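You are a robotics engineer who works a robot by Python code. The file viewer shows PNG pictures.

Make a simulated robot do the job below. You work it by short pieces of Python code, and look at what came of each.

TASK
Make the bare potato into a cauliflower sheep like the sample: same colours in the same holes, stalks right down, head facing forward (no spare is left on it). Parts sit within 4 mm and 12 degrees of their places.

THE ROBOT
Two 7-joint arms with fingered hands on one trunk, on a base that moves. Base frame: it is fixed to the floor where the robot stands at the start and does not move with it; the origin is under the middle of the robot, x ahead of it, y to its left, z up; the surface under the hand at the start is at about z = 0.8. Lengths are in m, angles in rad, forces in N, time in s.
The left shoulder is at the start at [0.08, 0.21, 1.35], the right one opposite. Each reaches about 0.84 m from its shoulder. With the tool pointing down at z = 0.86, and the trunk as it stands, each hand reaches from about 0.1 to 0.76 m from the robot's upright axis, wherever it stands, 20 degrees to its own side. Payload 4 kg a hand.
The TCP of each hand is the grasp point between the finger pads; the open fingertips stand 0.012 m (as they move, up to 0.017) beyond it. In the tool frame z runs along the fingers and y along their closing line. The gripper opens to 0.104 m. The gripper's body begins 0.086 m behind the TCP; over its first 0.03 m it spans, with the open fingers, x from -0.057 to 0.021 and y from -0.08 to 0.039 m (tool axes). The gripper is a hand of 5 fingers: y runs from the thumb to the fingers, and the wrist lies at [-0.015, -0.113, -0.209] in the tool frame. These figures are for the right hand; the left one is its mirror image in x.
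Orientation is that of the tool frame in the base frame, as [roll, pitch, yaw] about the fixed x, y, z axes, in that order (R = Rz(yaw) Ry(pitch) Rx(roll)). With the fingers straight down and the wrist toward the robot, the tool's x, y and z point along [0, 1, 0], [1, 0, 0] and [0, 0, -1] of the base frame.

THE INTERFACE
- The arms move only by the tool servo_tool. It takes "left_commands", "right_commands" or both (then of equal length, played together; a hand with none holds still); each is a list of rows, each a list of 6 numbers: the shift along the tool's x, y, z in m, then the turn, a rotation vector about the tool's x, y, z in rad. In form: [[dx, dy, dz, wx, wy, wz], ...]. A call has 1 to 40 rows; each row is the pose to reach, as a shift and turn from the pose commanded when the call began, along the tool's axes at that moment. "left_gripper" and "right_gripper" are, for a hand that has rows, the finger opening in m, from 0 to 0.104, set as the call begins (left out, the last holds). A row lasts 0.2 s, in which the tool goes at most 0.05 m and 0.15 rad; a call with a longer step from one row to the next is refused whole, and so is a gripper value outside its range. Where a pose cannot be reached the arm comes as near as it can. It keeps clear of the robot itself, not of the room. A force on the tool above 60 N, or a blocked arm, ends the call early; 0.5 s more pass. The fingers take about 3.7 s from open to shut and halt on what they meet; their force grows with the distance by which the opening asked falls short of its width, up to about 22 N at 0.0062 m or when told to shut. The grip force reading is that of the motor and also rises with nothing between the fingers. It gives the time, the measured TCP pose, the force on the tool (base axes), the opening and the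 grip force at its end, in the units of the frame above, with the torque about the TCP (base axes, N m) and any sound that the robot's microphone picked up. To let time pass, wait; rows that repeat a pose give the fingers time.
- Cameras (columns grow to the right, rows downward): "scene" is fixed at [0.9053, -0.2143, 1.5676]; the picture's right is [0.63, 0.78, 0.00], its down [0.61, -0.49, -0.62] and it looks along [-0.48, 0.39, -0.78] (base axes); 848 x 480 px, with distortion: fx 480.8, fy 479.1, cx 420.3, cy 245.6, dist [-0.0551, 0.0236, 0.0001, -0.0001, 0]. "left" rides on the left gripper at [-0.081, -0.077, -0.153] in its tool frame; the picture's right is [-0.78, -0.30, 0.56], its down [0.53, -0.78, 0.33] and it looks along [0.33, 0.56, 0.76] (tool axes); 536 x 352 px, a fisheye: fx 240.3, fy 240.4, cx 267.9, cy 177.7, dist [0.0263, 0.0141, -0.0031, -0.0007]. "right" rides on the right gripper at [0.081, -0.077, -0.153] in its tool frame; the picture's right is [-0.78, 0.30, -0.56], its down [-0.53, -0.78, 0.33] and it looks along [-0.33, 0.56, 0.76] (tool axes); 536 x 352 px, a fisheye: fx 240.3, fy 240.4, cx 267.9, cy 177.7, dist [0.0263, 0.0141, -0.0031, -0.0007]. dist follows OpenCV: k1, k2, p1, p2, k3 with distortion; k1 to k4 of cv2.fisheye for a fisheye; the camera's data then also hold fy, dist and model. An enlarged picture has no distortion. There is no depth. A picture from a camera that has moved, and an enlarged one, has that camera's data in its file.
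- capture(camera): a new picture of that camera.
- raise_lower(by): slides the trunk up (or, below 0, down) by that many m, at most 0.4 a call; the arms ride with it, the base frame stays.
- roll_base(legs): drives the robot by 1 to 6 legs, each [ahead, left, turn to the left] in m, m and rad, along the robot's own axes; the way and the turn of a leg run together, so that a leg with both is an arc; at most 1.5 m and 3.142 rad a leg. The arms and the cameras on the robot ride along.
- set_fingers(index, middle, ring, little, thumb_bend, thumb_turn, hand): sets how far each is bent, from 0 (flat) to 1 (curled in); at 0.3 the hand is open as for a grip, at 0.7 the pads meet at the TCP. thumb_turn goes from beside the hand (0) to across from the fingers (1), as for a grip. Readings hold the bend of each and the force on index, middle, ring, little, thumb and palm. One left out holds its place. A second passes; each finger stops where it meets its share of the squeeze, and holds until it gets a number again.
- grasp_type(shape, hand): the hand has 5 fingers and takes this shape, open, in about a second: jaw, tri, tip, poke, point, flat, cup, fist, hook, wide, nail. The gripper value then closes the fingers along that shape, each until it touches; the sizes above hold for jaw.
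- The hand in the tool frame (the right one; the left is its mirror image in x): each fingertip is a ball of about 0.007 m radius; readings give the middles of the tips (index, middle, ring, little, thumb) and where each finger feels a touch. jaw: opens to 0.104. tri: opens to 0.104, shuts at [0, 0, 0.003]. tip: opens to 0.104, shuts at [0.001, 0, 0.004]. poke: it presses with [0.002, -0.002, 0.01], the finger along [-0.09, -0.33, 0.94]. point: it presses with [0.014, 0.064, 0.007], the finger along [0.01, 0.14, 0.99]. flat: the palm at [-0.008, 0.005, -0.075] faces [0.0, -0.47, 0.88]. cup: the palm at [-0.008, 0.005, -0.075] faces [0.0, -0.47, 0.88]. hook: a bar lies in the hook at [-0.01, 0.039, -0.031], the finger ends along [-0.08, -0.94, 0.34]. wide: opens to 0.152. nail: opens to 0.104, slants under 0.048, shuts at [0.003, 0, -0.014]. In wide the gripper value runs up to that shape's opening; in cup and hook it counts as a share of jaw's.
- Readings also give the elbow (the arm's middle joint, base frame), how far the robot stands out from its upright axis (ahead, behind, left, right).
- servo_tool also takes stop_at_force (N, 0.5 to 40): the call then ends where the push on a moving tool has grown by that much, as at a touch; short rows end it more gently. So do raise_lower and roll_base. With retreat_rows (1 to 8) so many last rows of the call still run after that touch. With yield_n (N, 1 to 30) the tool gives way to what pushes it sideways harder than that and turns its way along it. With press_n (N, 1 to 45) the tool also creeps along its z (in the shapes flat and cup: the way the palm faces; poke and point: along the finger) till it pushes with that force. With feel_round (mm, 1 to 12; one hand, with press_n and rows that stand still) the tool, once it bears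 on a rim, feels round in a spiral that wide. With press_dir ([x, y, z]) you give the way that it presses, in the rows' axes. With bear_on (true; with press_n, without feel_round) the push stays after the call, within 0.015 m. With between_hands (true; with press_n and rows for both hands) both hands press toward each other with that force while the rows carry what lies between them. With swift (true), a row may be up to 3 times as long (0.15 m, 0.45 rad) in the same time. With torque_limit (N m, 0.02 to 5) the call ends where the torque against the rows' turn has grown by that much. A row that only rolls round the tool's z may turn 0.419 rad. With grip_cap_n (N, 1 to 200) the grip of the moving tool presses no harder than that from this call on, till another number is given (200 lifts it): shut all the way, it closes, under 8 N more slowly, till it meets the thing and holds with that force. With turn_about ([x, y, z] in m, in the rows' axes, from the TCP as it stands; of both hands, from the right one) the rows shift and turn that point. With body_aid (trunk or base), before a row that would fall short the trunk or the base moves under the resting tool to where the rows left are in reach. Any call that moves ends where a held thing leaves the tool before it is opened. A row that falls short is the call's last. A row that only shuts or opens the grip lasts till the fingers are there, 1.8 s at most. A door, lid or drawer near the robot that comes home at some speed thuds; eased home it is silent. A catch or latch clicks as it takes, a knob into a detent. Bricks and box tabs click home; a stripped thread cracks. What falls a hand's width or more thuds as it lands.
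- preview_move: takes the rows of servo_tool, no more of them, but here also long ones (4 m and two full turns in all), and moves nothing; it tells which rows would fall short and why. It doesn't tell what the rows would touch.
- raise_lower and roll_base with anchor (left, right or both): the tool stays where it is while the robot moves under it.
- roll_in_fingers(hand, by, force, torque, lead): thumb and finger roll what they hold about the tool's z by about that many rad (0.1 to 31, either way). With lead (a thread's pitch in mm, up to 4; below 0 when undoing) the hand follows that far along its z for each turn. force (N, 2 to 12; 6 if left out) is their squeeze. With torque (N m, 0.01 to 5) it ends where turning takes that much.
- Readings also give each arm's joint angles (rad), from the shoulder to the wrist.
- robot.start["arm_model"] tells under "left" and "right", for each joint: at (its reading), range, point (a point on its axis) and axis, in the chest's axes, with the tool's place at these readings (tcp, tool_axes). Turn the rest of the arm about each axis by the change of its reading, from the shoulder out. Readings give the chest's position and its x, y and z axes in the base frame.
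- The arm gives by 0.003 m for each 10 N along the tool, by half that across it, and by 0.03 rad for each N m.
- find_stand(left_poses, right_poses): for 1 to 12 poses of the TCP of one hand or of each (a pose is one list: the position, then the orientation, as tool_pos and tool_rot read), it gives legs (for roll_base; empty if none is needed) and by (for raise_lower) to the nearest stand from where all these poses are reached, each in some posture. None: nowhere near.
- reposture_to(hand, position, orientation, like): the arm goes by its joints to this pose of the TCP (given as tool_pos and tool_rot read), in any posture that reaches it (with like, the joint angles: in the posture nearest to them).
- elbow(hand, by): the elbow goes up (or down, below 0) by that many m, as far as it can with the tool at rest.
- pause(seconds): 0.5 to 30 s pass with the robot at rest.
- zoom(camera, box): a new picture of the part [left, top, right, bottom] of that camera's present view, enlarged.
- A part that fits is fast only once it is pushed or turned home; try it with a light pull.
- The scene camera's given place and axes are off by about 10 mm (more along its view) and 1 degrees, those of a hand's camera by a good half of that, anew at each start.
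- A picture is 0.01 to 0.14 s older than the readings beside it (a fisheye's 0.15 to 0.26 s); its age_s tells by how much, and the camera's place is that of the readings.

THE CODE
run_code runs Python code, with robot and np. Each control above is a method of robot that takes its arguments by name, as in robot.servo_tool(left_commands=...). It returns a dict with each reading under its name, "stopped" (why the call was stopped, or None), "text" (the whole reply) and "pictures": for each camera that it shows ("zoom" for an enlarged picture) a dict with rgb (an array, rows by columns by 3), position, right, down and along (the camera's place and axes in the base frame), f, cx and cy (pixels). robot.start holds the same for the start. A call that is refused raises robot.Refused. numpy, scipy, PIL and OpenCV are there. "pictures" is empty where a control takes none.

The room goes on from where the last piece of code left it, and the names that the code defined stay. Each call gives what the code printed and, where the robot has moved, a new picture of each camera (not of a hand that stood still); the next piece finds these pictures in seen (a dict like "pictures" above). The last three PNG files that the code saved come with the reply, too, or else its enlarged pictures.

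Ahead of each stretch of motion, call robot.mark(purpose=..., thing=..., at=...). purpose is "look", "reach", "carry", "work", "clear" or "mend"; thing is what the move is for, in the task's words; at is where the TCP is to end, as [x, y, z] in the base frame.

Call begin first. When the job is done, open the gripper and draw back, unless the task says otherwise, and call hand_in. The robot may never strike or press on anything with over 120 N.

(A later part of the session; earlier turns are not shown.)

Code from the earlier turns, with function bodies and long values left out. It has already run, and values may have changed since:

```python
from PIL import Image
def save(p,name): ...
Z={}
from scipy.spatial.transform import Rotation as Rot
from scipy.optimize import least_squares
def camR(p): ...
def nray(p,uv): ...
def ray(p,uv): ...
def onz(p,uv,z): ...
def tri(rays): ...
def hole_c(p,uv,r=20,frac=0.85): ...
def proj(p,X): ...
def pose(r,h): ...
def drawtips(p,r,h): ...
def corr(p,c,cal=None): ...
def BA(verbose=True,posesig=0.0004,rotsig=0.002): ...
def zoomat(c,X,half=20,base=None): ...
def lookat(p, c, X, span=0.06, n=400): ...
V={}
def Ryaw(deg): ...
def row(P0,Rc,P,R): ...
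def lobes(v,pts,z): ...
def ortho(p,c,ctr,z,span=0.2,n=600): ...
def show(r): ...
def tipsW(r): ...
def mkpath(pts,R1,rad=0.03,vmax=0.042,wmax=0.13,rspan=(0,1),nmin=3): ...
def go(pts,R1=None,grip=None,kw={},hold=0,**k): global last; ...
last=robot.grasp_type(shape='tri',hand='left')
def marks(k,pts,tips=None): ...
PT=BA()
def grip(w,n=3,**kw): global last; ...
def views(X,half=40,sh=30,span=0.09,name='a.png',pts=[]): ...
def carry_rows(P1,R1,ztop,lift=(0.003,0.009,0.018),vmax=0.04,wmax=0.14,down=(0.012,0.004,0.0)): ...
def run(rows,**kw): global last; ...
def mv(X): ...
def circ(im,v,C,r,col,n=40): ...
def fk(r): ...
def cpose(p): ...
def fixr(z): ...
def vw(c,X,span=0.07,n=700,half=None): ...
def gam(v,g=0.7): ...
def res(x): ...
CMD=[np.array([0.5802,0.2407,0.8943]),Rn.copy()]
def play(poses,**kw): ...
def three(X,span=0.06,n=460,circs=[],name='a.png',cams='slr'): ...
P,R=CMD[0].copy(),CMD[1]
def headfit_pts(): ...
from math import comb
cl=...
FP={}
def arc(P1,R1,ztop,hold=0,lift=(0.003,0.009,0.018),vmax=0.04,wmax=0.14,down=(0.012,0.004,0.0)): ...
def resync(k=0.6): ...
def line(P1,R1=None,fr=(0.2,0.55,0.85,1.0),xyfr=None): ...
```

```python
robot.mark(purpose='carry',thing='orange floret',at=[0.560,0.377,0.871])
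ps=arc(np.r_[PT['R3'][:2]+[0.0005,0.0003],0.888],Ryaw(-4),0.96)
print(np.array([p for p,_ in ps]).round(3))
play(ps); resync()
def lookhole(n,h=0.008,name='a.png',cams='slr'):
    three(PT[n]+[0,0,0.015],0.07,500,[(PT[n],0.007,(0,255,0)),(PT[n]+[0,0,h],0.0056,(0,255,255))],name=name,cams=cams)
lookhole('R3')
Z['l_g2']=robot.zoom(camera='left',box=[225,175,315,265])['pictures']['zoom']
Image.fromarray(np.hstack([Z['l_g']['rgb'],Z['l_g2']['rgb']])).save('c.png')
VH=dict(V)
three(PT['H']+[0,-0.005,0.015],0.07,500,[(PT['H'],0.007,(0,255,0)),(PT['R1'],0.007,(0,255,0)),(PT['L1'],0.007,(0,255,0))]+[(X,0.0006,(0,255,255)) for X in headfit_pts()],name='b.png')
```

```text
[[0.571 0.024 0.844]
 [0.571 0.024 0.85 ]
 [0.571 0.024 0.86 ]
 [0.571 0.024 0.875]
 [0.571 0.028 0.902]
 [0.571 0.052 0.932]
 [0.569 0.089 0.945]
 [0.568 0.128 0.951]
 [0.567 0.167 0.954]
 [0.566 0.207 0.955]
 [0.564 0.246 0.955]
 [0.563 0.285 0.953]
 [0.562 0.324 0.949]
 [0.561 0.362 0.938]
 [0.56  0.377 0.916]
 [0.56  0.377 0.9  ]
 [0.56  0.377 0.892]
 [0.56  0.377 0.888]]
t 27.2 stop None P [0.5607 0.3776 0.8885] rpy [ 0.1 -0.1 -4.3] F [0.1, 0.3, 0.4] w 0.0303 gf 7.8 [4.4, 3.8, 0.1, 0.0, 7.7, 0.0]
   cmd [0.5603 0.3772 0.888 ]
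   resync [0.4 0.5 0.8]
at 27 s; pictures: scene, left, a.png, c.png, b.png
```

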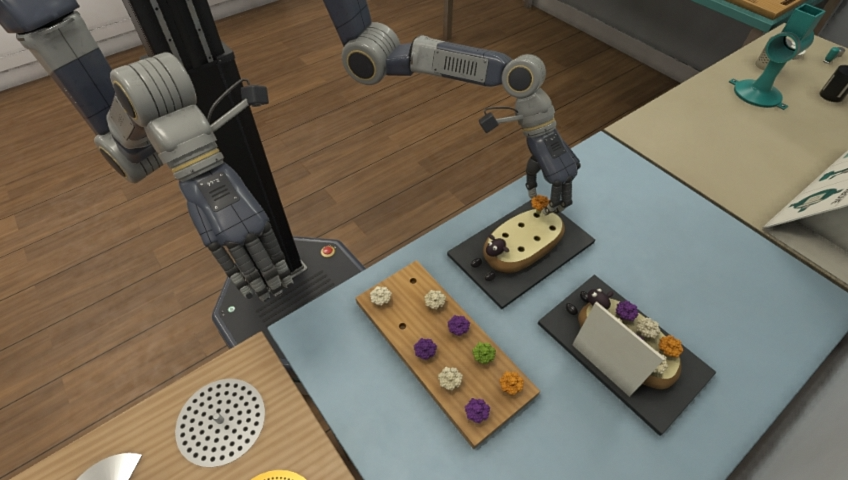

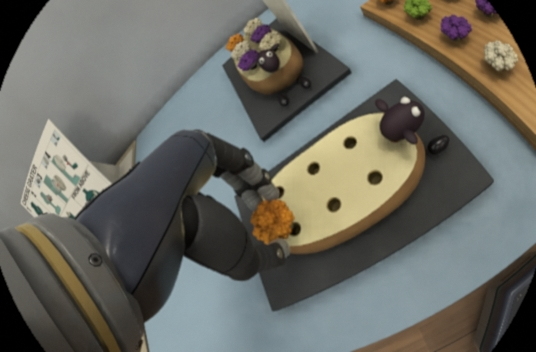

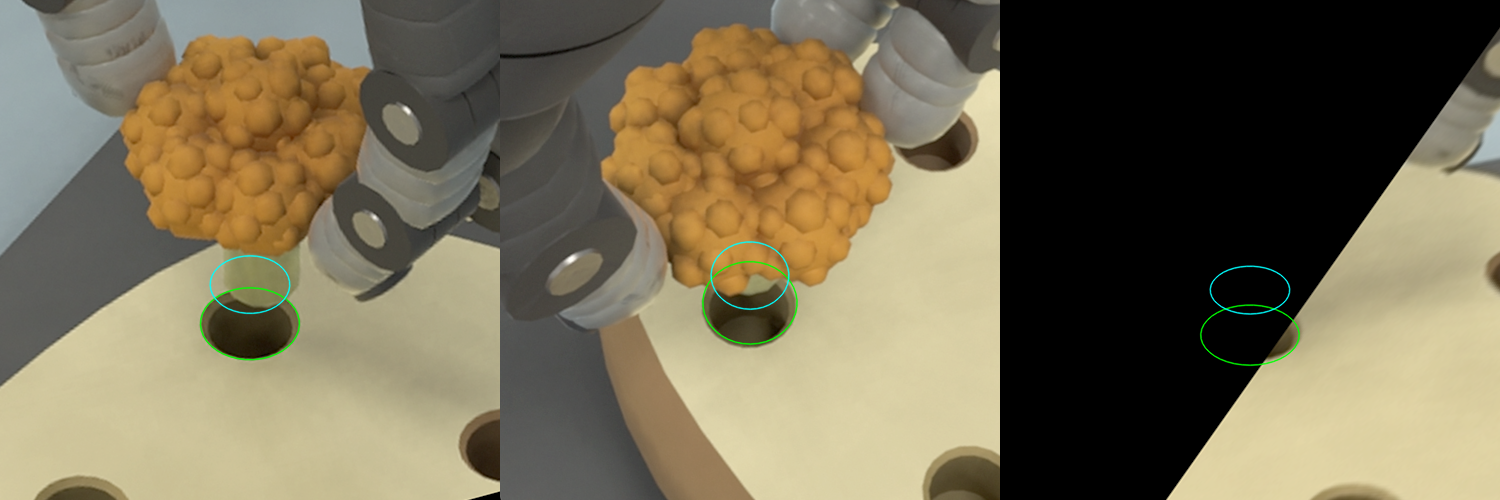

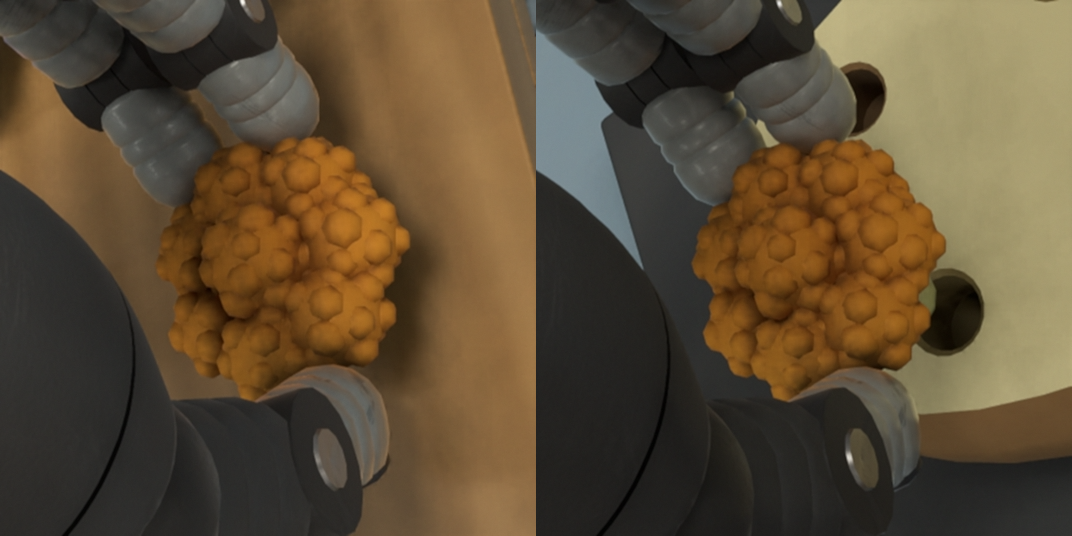

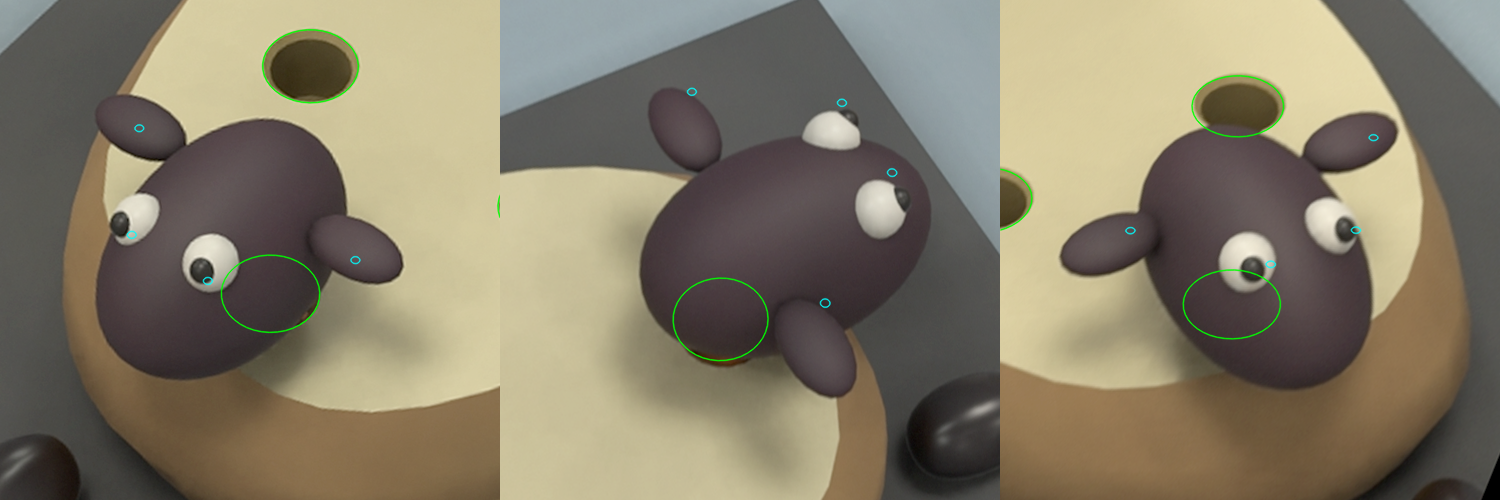

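```python
def fithead(feat):
    M0=Rot.from_euler('z',89.8,degrees=True).as_matrix(); peg=np.array([0.5095,0.099,0.8198])
    def res(x):
        R=Rot.from_rotvec(x[3:6]).as_matrix()@M0; r=[]
        for c,uv,n in feat: r+=list((proj(V[c],PT['H']+x[:3]+R@(PT[n]-peg))+(x[6:8] if c=='l' else 0)-uv)/2)
        return np.r_[r,x[6:8]/5]
    s=least_squares(res,np.zeros(8),x_scale=[.001]*3+[.01]*3+[1,1]); x=s.x; R=Rot.from_rotvec(x[3:6]).as_matrix()
    print('at surface mm',(x[:3]*1000).round(1),'rot',np.degrees(x[3:6]).round(1),x[6:].round(1),s.fun.round(1))
    d=M0@(PT['headc']-peg); print('centre shift',((x[:3]+R@d-d)*1000).round(1))
fithead([('s',(211,263),'eyeL'),('s',(135,219),'eyeR'),('s',(356,249),'earL'),('s',(141,127),'earR'),
 ('l',(185,129),'earL'),('l',(316,347),'earR'),('l',(381,209),'eyeR'),('l',(285,246),'headc'),
 ('r',(247,262),'eyeR'),('r',(331,225),'eyeL'),('r',(110,244),'earR'),('r',(351,142),'earL'),('r',(256,257),'headc')])
out=[]
for c in 'sl':
    v=vw(c,PT['R3']+[0,0,0.006],0.03,600); im=gam(v,1.3); circ(im,v,PT['R3'],0.007,(0,255,0)); out.append(im); print(v['right'],v['down'])
Image.fromarray(np.hstack(out)).save('a.png')
```

```text
at surface mm [-0.5 -0.3 -3. ] rot [-6.3 -2.4  0.1] [ 3.  10.5] [-0.3  0.  -0.3  0.7  0.4  0.2  0.1  0.2 -1.3 -0.7 -0.5  0.1  0.1 -0.4
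  1.5  0.1 -0.4  0.1  0.1 -0.1 -0.1 -0.7 -0.1 -1.  -0.9  1.5  0.6  2.1]
centre shift [-1.4  2.  -1.9]
[ 0.86053139  0.50939742 -0.        ] [ 0.36878195 -0.62298793 -0.68984484]
[ 0.65449209 -0.75606885  0.        ] [-0.65527706 -0.56724153 -0.49884769]
at 27 s; pictures: a.png
```

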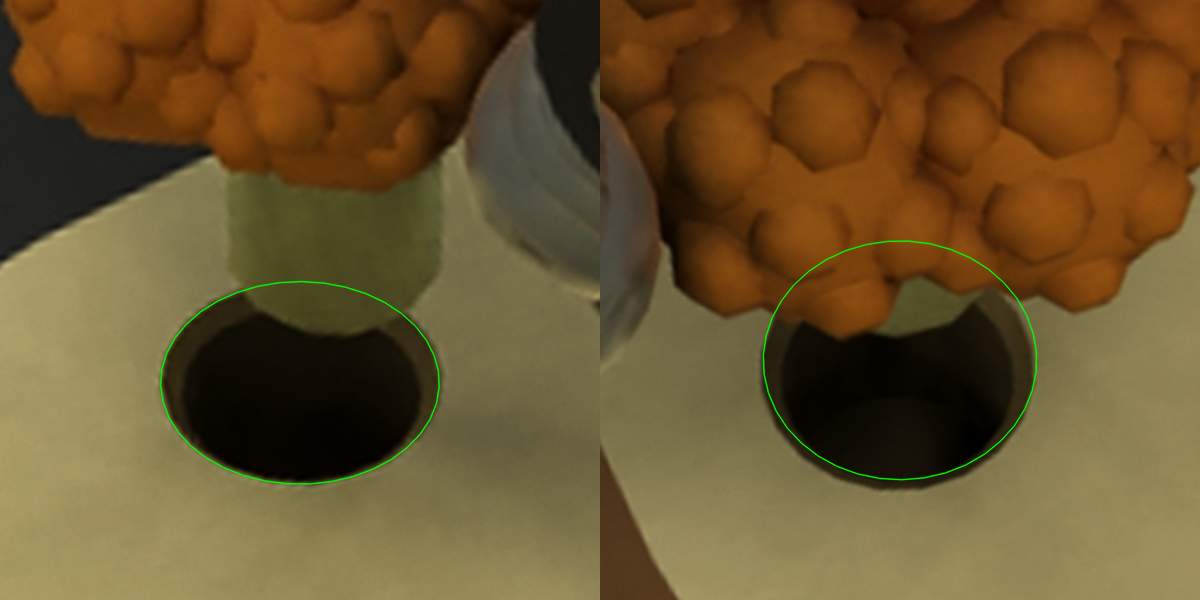

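```python
three((0.772,0.298,0.868),0.07,500,[],name='a.png'); VS1=dict(V)
three((0.812,0.32,0.868),0.07,500,[],name='b.png'); VS2=dict(V)
three((0.897,0.32,0.868),0.07,500,[],name='c.png'); VS3=dict(V)
```

```text
Traceback (most recent call last):
  File "code29", line 4, in <module>
    three((0.897,0.32,0.868),0.07,500,[],name='c.png'); VS3=dict(V)
    ~~~~~^^^^^^^^^^^^^^^^^^^^^^^^^^^^^^^^^^^^^^^^^^^^^
  File "code23", line 19, in three
    v=vw(c,X,span,n); im=gam(v)
  File "code21", line 10, in vw
    z=zoomat(c,X,half,base)
  File "code9", line 7, in zoomat
    return robot.zoom(camera=CN[c],box=box)['pictures']['zoom']
           ~~~~~~~~~~^^^^^^^^^^^^^^^^^^^^^^
Refused: -2 is not a number from 0 to 352
at 27 s; pictures: a.png, b.png
```

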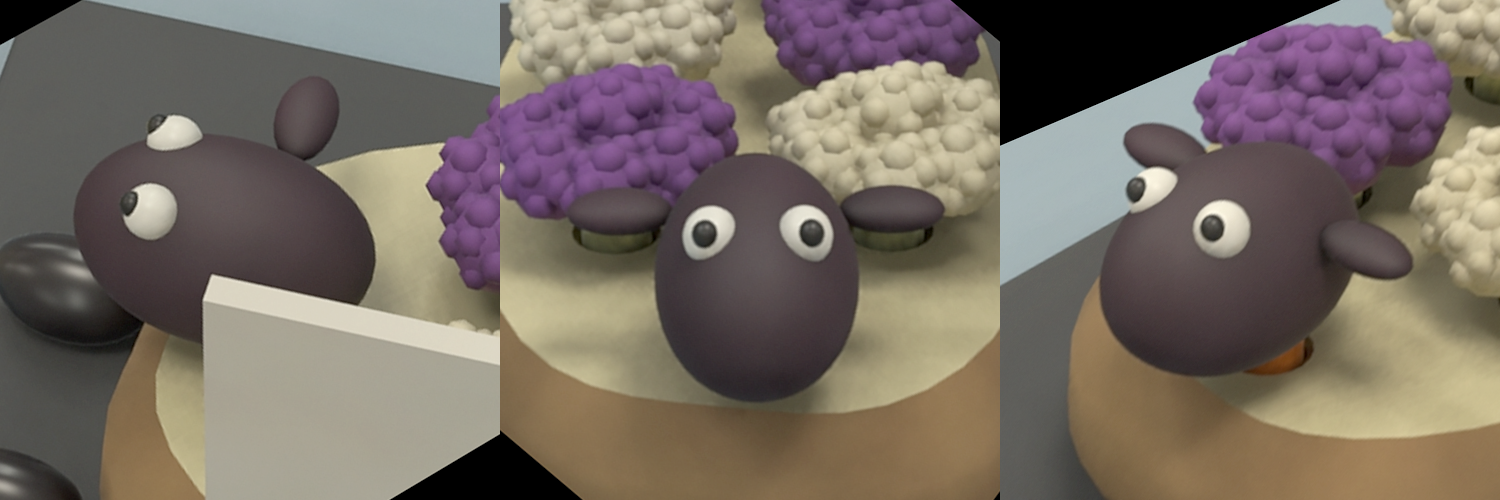

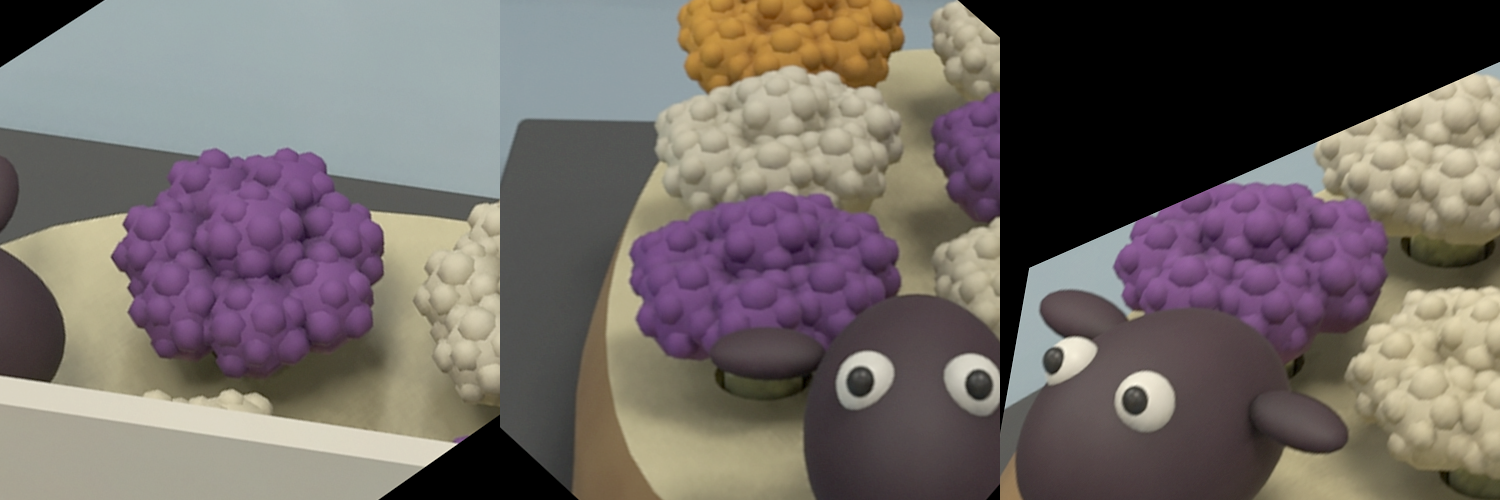

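```python
feat=[('s',(149,211),'eyeL'),('s',(307,117),'earR'),('s',(224.5,240),'headc'),
('l',(208,232),'eyeR'),('l',(306,232),'eyeL'),('l',(120,210),'earR'),('l',(393,209),'earL'),('l',(257,278),'headc'),
('r',(222,229),'eyeL'),('r',(151,190),'eyeR'),('r',(366,250),'earL'),('r',(229,259),'headc')]
peg=np.array([0.5095,0.099,0.8198])
def res(x):
    R=Rot.from_rotvec(x[3:6]).as_matrix(); r=[]
    for c,uv,n in feat: r+=list((proj(VS1[c],x[:3]+R@(PT[n]-peg))+(x[6:8] if c=='l' else (x[8:10] if c=='r' else 0))-uv)/2)
    return np.r_[r,x[6:10]/5]
s=least_squares(res,np.r_[0.78,0.298,0.85,np.zeros(7)],x_scale=[.001]*3+[.01]*3+[1]*4); x=s.x
print(x[:3].round(4),np.degrees(x[3:6]).round(1),x[6:].round(1),s.fun.round(1))
print('knob',tri([ray(VS2['s'],(250,233)),ray(VS2['l'],(266,240)),ray(VS2['r'],(254,233))]))
print('hole R1',tri([ray(VS2['l'],(263,376)),ray(VS2['r'],(257,368))]))
print('hole L1',tri([ray(VS1['l'],(388,231)),ray(VS2['r'],(490,478))]))
```

```text
[0.7751 0.299  0.8459] [ 0.9 11.8  1.7] [10.8 10.9  3.3 -1.7] [-0.1  0.3  0.3  0.9 -0.7 -0.1 -0.   0.1  0.6 -0.   0.2 -0.8  0.1 -0.5
 -1.7  0.3 -0.3 -0.7 -0.1  0.8  0.8 -0.3 -0.7  0.4  2.2  2.2  0.7 -0.3]
knob (array([0.8116745 , 0.31887675, 0.87098872]), [np.float64(1.4), np.float64(1.7), np.float64(0.2)])
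hole R1 (array([0.81142094, 0.3181956 , 0.84861507]), [np.float64(0.7), np.float64(0.7)])
hole L1 (array([0.81069173, 0.27538959, 0.84882448]), [np.float64(0.9), np.float64(0.9)])
at 27 s; pictures: none, as the robot has not moved
```

```python
def insert(dxy,thing,zend=0.8655,F=4):
    P,R=CMD[0].copy(),CMD[1]; d=np.r_[dxy,0]
    robot.mark(purpose='work',thing=thing,at=[float(P[0]+d[0]),float(P[1]+d[1]),0.868])
    ps=[(P+0.7*d-[0,0,0.0015],R),(P+d-[0,0,0.0035],R)]
    z=P[2]-0.0035
    while z>zend+1e-4:
        z=max(zend,z-(0.0035 if z>0.873 else 0.002)); ps.append((np.r_[(P+d)[:2],z],R))
    play(ps,stop_at_force=F)
insert([-0.00135,-0.00116],'orange floret')
def seatlook(n,name='a.png',cams='sl'):
    three(PT[n]+[0,0,0.015],0.07,500,[(PT[n],0.007,(0,255,0)),(PT[n]+[0,0,0.0225],0.0065,(0,255,255))],name=name,cams=cams)
seatlook('R3')
```

```text
t 29.4 stop None P [0.558  0.3785 0.8682] rpy [ 0.2 -0.3 -4.2] F [-0.5, 0.2, 3.2] w 0.0306 gf 7.6 [4.4, 4.0, 0.1, 0.1, 8.1, 0.0]
   cmd [0.5591 0.3763 0.8655]
at 29 s; pictures: scene, left, a.png
```

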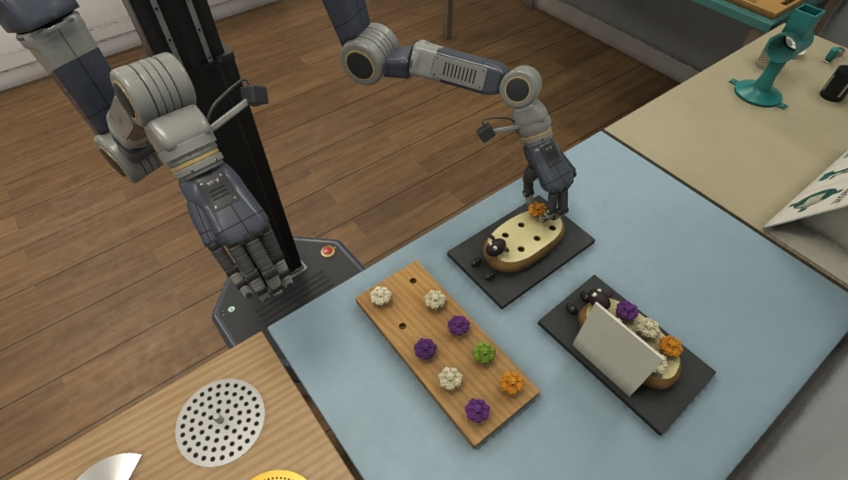

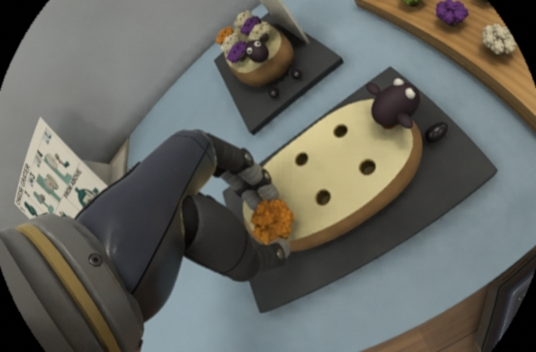

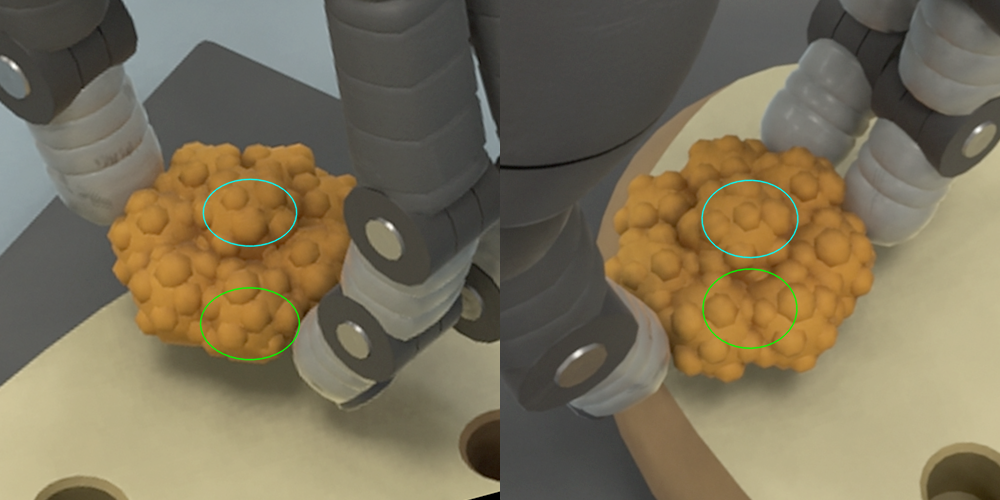

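```python
ST={n:FP[n][:2]+[-0.0004,0.0001] for n in FP}
def pickpt(n,yaw): 
    a=np.radians(yaw); return ST[n]+0.0003*np.array([np.cos(a),np.sin(a)])
def release(thing,w=0.05):
    robot.mark(purpose='clear',thing=thing,at=[float(CMD[0][0]),float(CMD[0][1]),0.895])
    play([(CMD[0]+[0,0,0.0],CMD[1])],left_gripper=w)
def reach(n,yaw,thing,ztop=0.935,**kw):
    p=pickpt(n,yaw); robot.mark(purpose='reach',thing=thing,at=[float(p[0]),float(p[1]),0.8415])
    play(arc(np.r_[p,0.868],Ryaw(yaw),ztop,lift=(0.004,0.013,0.026)),**kw); resync()
    three(np.r_[FP[n][:2],0.85],0.1,500,[(np.r_[FP[n][:2],0.838],0.018,(0,255,0))]+[(X,0.007,(255,0,0)) for X in tipsW(last)[[0,1,4]]],cams='sl')
release('orange floret')
reach('W1',0,'white floret')
seatlook('R3','b.png','s')
```

```text
t 30.9 stop None P [0.5579 0.3767 0.8657] rpy [ 0.1 -0.1 -4.2] F [0.5, 0.5, -0.6] w 0.0499 gf 0.1 [0.0, 0.0, 0.0, 0.0, 0.0, 0.0]
   cmd [0.5591 0.3763 0.8655]
t 34.9 stop None P [0.5082 0.0269 0.87  ] rpy [-0.2 -0.1 -0. ] F [-0.2, 0.5, 0.2] w 0.0499 gf 0.0 [0.0, 0.1, 0.1, 0.0, 0.0, 0.1]
   cmd [0.5071 0.0268 0.868 ]
   resync [ 0.3 -0.2  1.8]
at 35 s; pictures: scene, left, a.png, b.png
```

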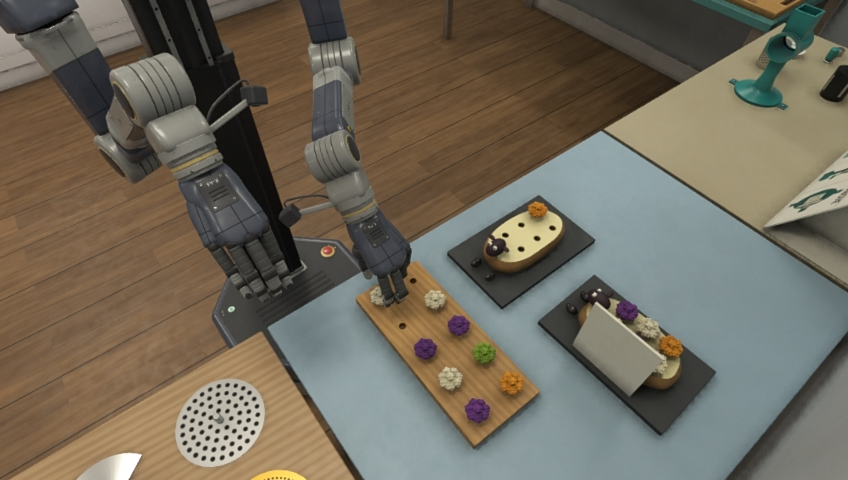

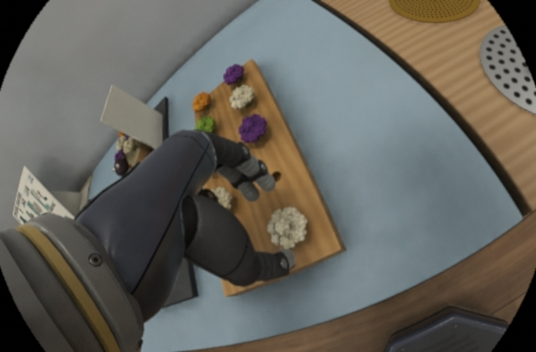

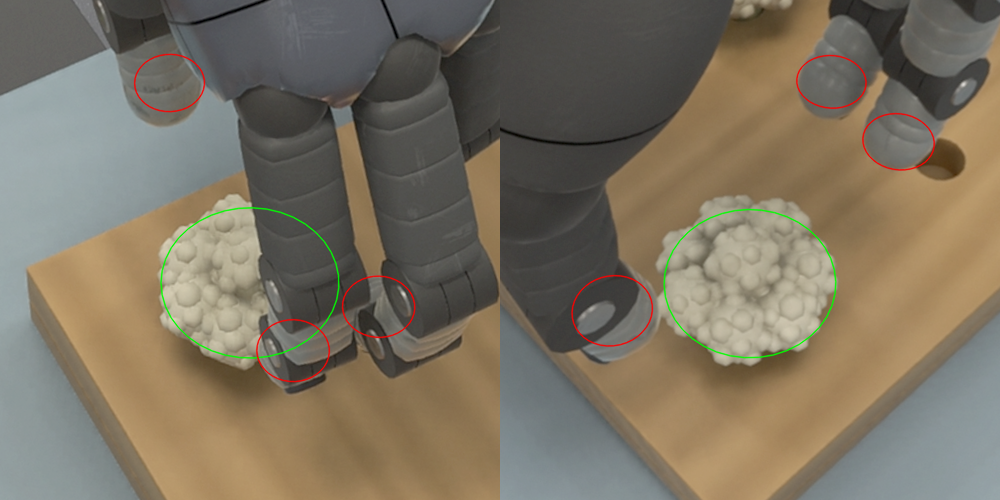

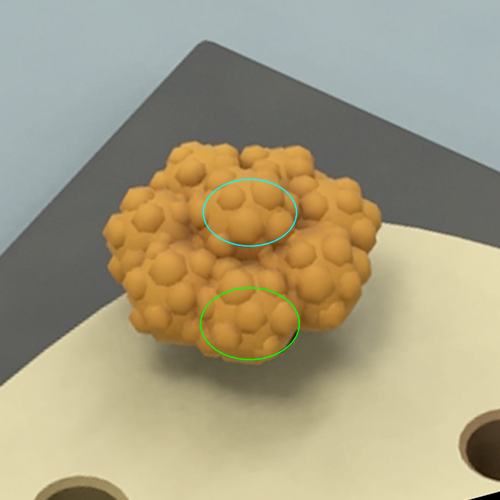

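```python
CMD[0][2]=0.8678
def pick(n,yaw,dxy=(0,0)):
    play(line(np.r_[pickpt(n,yaw)+dxy,0.8415]))
    grip(0.0,n=2,grip_cap_n=8); print(last['left_touch'])
    f=last['left_finger forces']
    assert 0.027<last['left_gripper_width']<0.036 and min(f[0],f[1],f[4])>1, 'grip odd'
def carry(hole,yaw,thing,ztop=0.96,cams='slr',**kw):
    R=Ryaw(yaw); p=PT[hole][:2]+(R@[-0.0003,-0.0002,0])[:2]
    robot.mark(purpose='carry',thing=thing,at=[float(p[0]),float(p[1]),0.868])
    ps=arc(np.r_[p,0.887],R,ztop,**kw)
    for P,_ in ps:
        if np.linalg.norm(P[:2]-[0.575,0.244])<0.036: assert P[2]>0.928,P
    play(ps); resync(0.3)
    lookhole(hole,0.0075,cams=cams)
    Z['l_g3']=robot.zoom(camera='left',box=[225,175,315,265])['pictures']['zoom']
    Image.fromarray(np.hstack([Z['l_g2']['rgb'],Z['l_g3']['rgb']])).save('c.png')
    out=[]
    for c in cams:
        v=vw(c,PT[hole]+[0,0,0.006],0.025,500); im=gam(v,1.2); circ(im,v,PT[hole],0.007,(0,255,0)); out.append(im); print(c,v['right'].round(3),v['down'].round(3))
    Image.fromarray(np.hstack(out)).save('b.png')
pick('W1',0)
carry('R2',-13,'white floret')
```

```text
t 36.6 stop None P [0.5062 0.0265 0.8416] rpy [-0.2 -0.1 -0. ] F [0.3, -0.3, -0.9] w 0.0499 gf 0.0 [0.1, 0.1, 0.0, 0.0, 0.0, 0.1]
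   cmd [0.5071 0.0268 0.8415]
t 38.3 stop None P [0.5065 0.0266 0.8415] rpy [-0.2 -0.1 -0. ] F [0.7, -0.1, 0.2] w 0.0296 gf 7.8 [4.3, 3.7, 0.0, 0.1, 7.1, 0.0]
[[-0.0093, 0.0202, 0.0037], [0.009, 0.0207, 0.0041], [0.0248, -0.0075, -0.0625], [0.0359, -0.0072, -0.0679], [-0.0009, -0.0259, 0.0031]]
[[-0.0066, 0.0157, 0.0052], [0.0086, 0.0159, 0.0036], None, None, [0.0017, -0.021, 0.0032]]
t 42.2 stop None P [0.5572 0.3355 0.8875] rpy [  0.3   0.  -12.8] F [0.3, -0.4, 0.6] w 0.0297 gf 7.7 [4.4, 3.4, 0.0, 0.0, 7.3, 0.0]
   cmd [0.5578 0.3338 0.887 ]
   resync [-0.8  1.8  0.8]
s [ 0.842  0.54  -0.   ] [ 0.401 -0.625 -0.67 ]
l [ 0.526 -0.85   0.   ] [-0.733 -0.454 -0.506]
r [ 0.92  -0.391  0.   ] [-0.25  -0.589 -0.768]
at 42 s; pictures: scene, left, a.png, c.png, b.png
```

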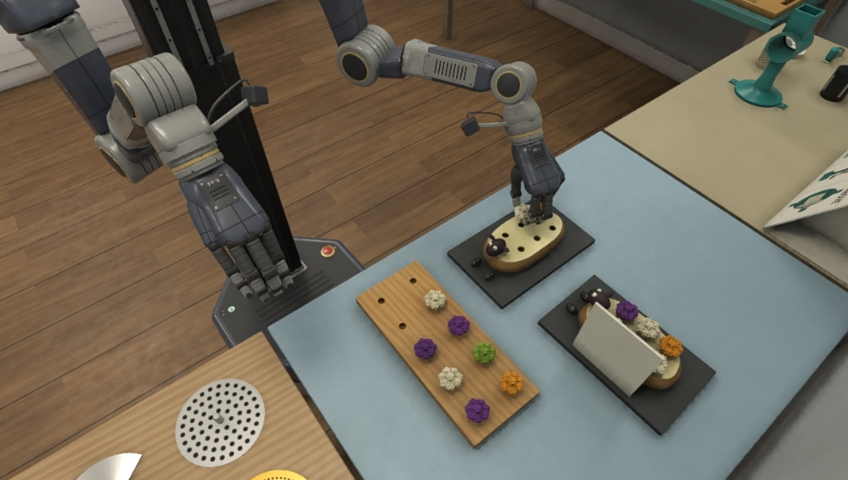

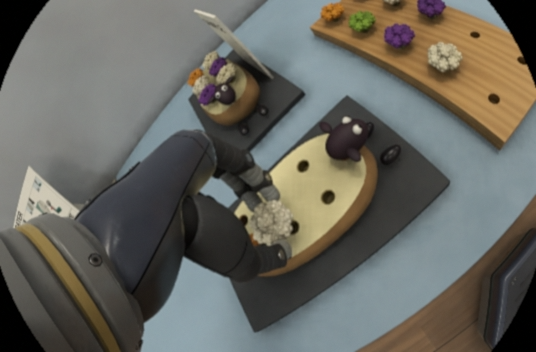

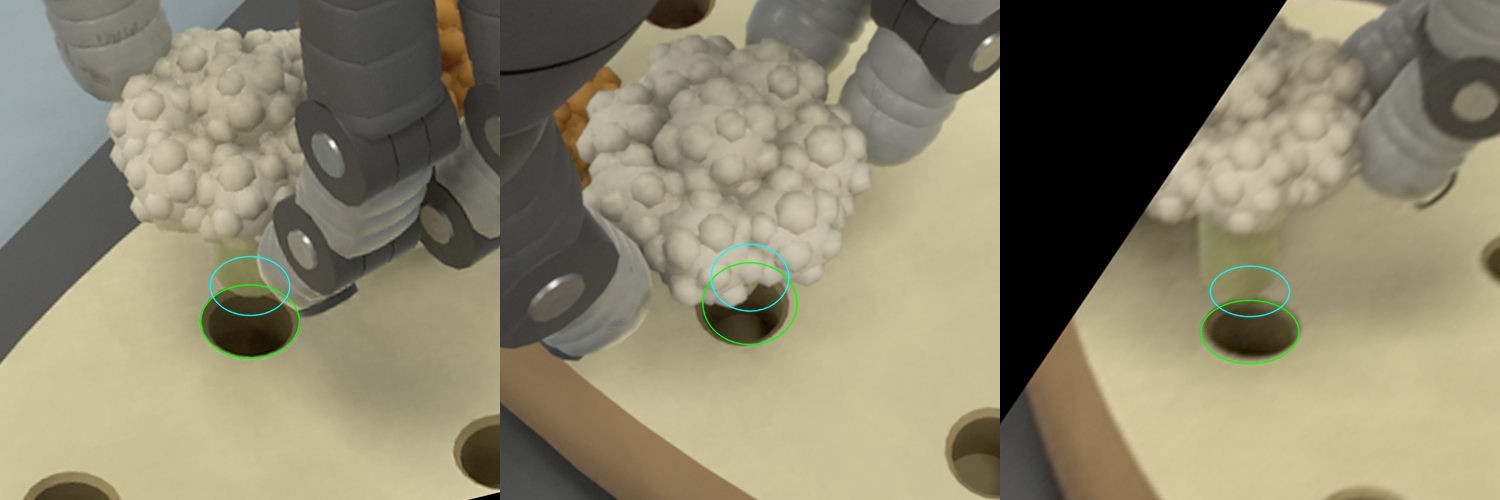

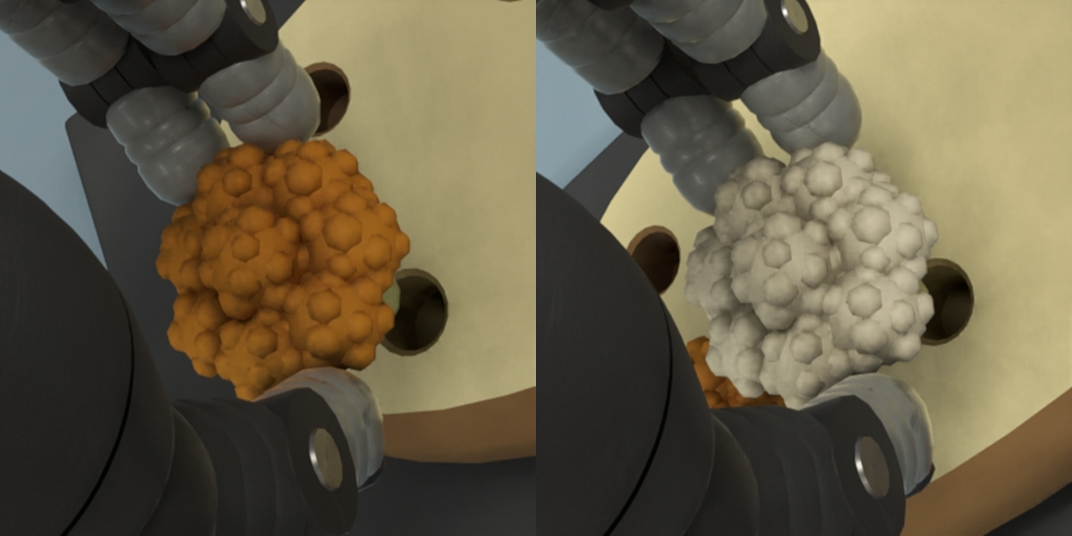

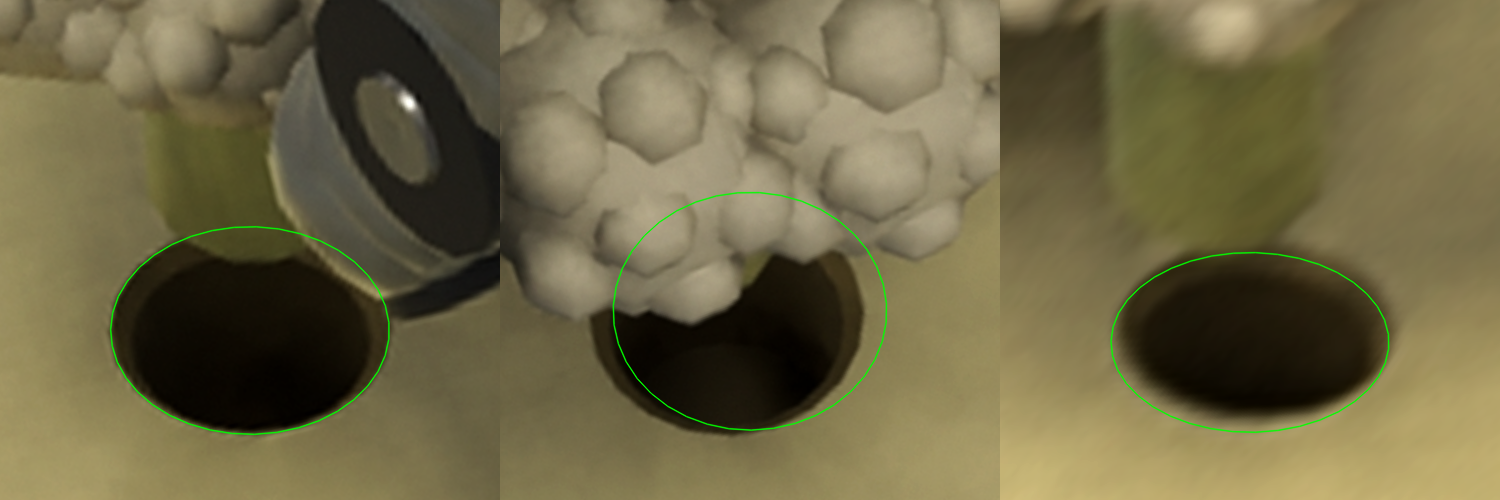

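```python
insert([0.00124,-0.0022],'white floret',zend=0.865)
seatlook('R2',cams='slr')
```

```text
t 44.5 stop None P [0.5591 0.3331 0.8655] rpy [  0.3   0.  -12.8] F [-0.5, 0.9, 3.0] w 0.0292 gf 8.0 [4.2, 3.0, 0.1, 0.1, 7.8, 0.1]
   cmd [0.5588 0.3321 0.865 ]
at 44 s; pictures: scene, left, a.png
```

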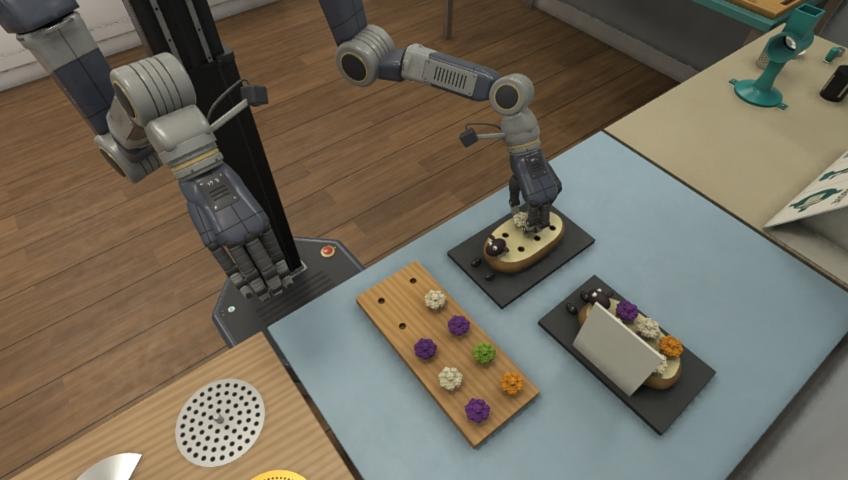

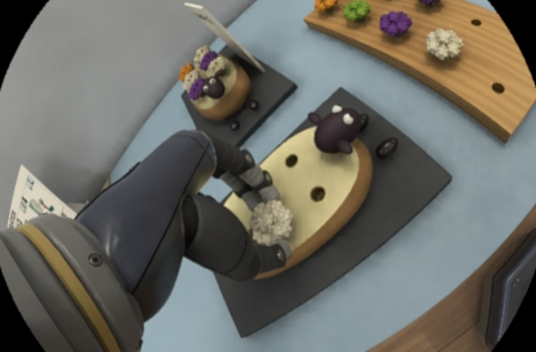

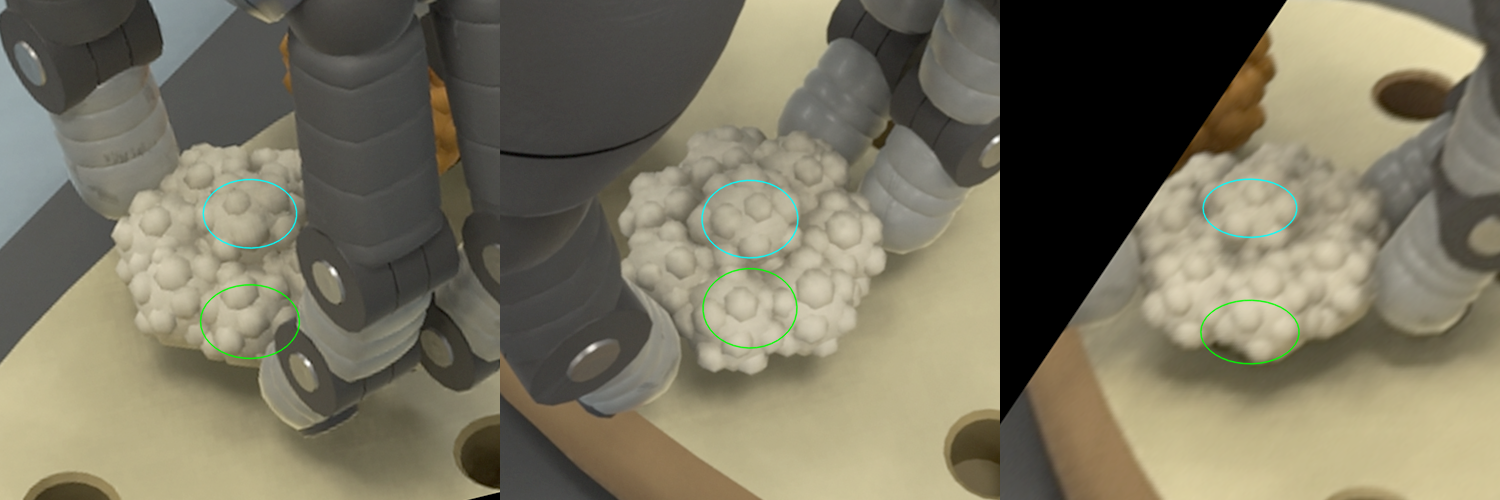

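```python
release('white floret')
reach('P2',9,'purple floret')
seatlook('R2','b.png','s')
```

```text
t 46.4 stop None P [0.5584 0.3311 0.865 ] rpy [  0.3   0.  -12.8] F [-0.3, 0.2, 0.5] w 0.05 gf 0.0 [0.1, 0.1, 0.1, 0.0, 0.0, 0.1]
   cmd [0.5588 0.3321 0.865 ]
t 50.9 stop None P [0.6382 0.0214 0.8688] rpy [-0.1 -0.2  9. ] F [-0.9, -0.3, 0.2] w 0.05 gf 0.1 [0.1, 0.0, 0.1, 0.0, 0.0, 0.0]
   cmd [0.6372 0.0221 0.868 ]
   resync [ 1.1 -0.1  0.7]
at 51 s; pictures: scene, left, a.png, b.png
```

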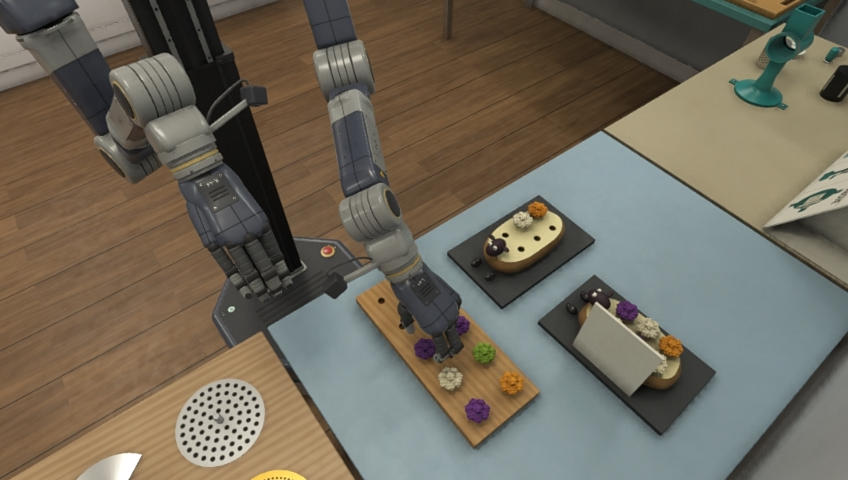

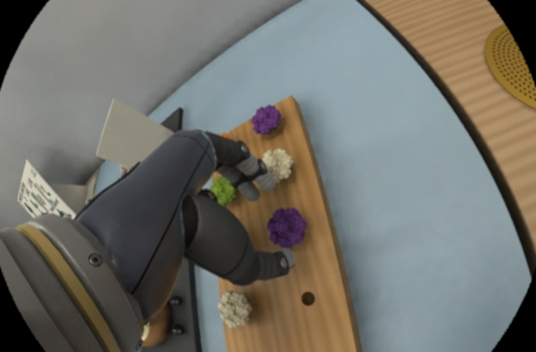

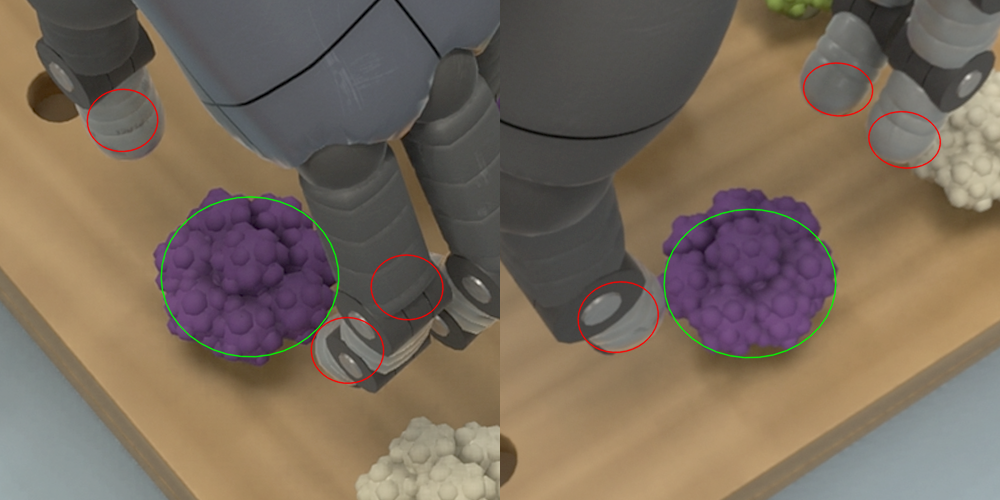

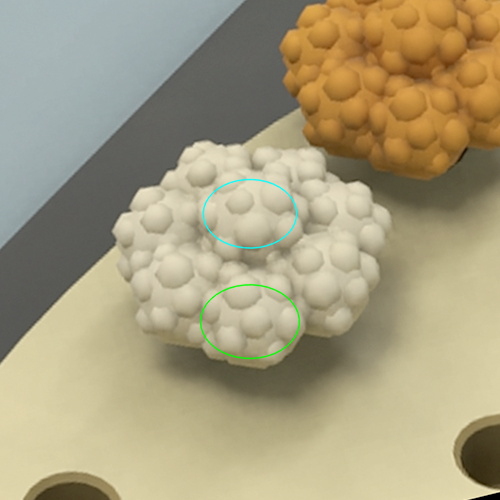

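```python
CMD[0]=np.array([0.6372,0.0222,0.8678])
pick('P2',9)
carry('R1',3,'purple floret')
```

```text
t 52.1 stop None P [0.636  0.0213 0.8439] rpy [ 0.1 -0.2  9. ] F [0.2, -0.9, 0.9] w 0.05 gf 0.1 [0.0, 0.0, 0.0, 0.0, 0.0, 0.0]
   cmd [0.6372 0.0221 0.8415]
t 54.0 stop None P [0.6361 0.0214 0.844 ] rpy [ 0.1 -0.2  9. ] F [-0.2, 0.2, 0.3] w 0.0324 gf 5.3 [2.0, 3.2, 0.1, 0.1, 4.9, 0.0]
[[-0.008, 0.0223, 0.0043], [0.0088, 0.0217, 0.0048], [0.0256, -0.0075, -0.0621], [0.036, -0.0077, -0.0669], [-0.0001, -0.0259, 0.0029]]
[[-0.0062, 0.016, 0.0038], [0.0064, 0.0167, 0.004], None, None, [-0.0001, -0.0201, 0.0037]]
t 58.3 stop None P [0.5544 0.2907 0.8887] rpy [-0.1 -0.2  3.3] F [-0.6, -0.2, 0.1] w 0.0316 gf 5.3 [2.0, 2.9, 0.1, 0.0, 4.6, 0.1]
   cmd [0.5561 0.2908 0.887 ]
   resync [-1.2 -0.7  1.5]
s [ 0.819  0.574 -0.   ] [ 0.436 -0.623 -0.65 ]
l [ 0.749 -0.663  0.   ] [-0.571 -0.645 -0.509]
r [ 0.904 -0.428  0.   ] [-0.29  -0.613 -0.735]
at 58 s; pictures: scene, left, a.png, c.png, b.png
```

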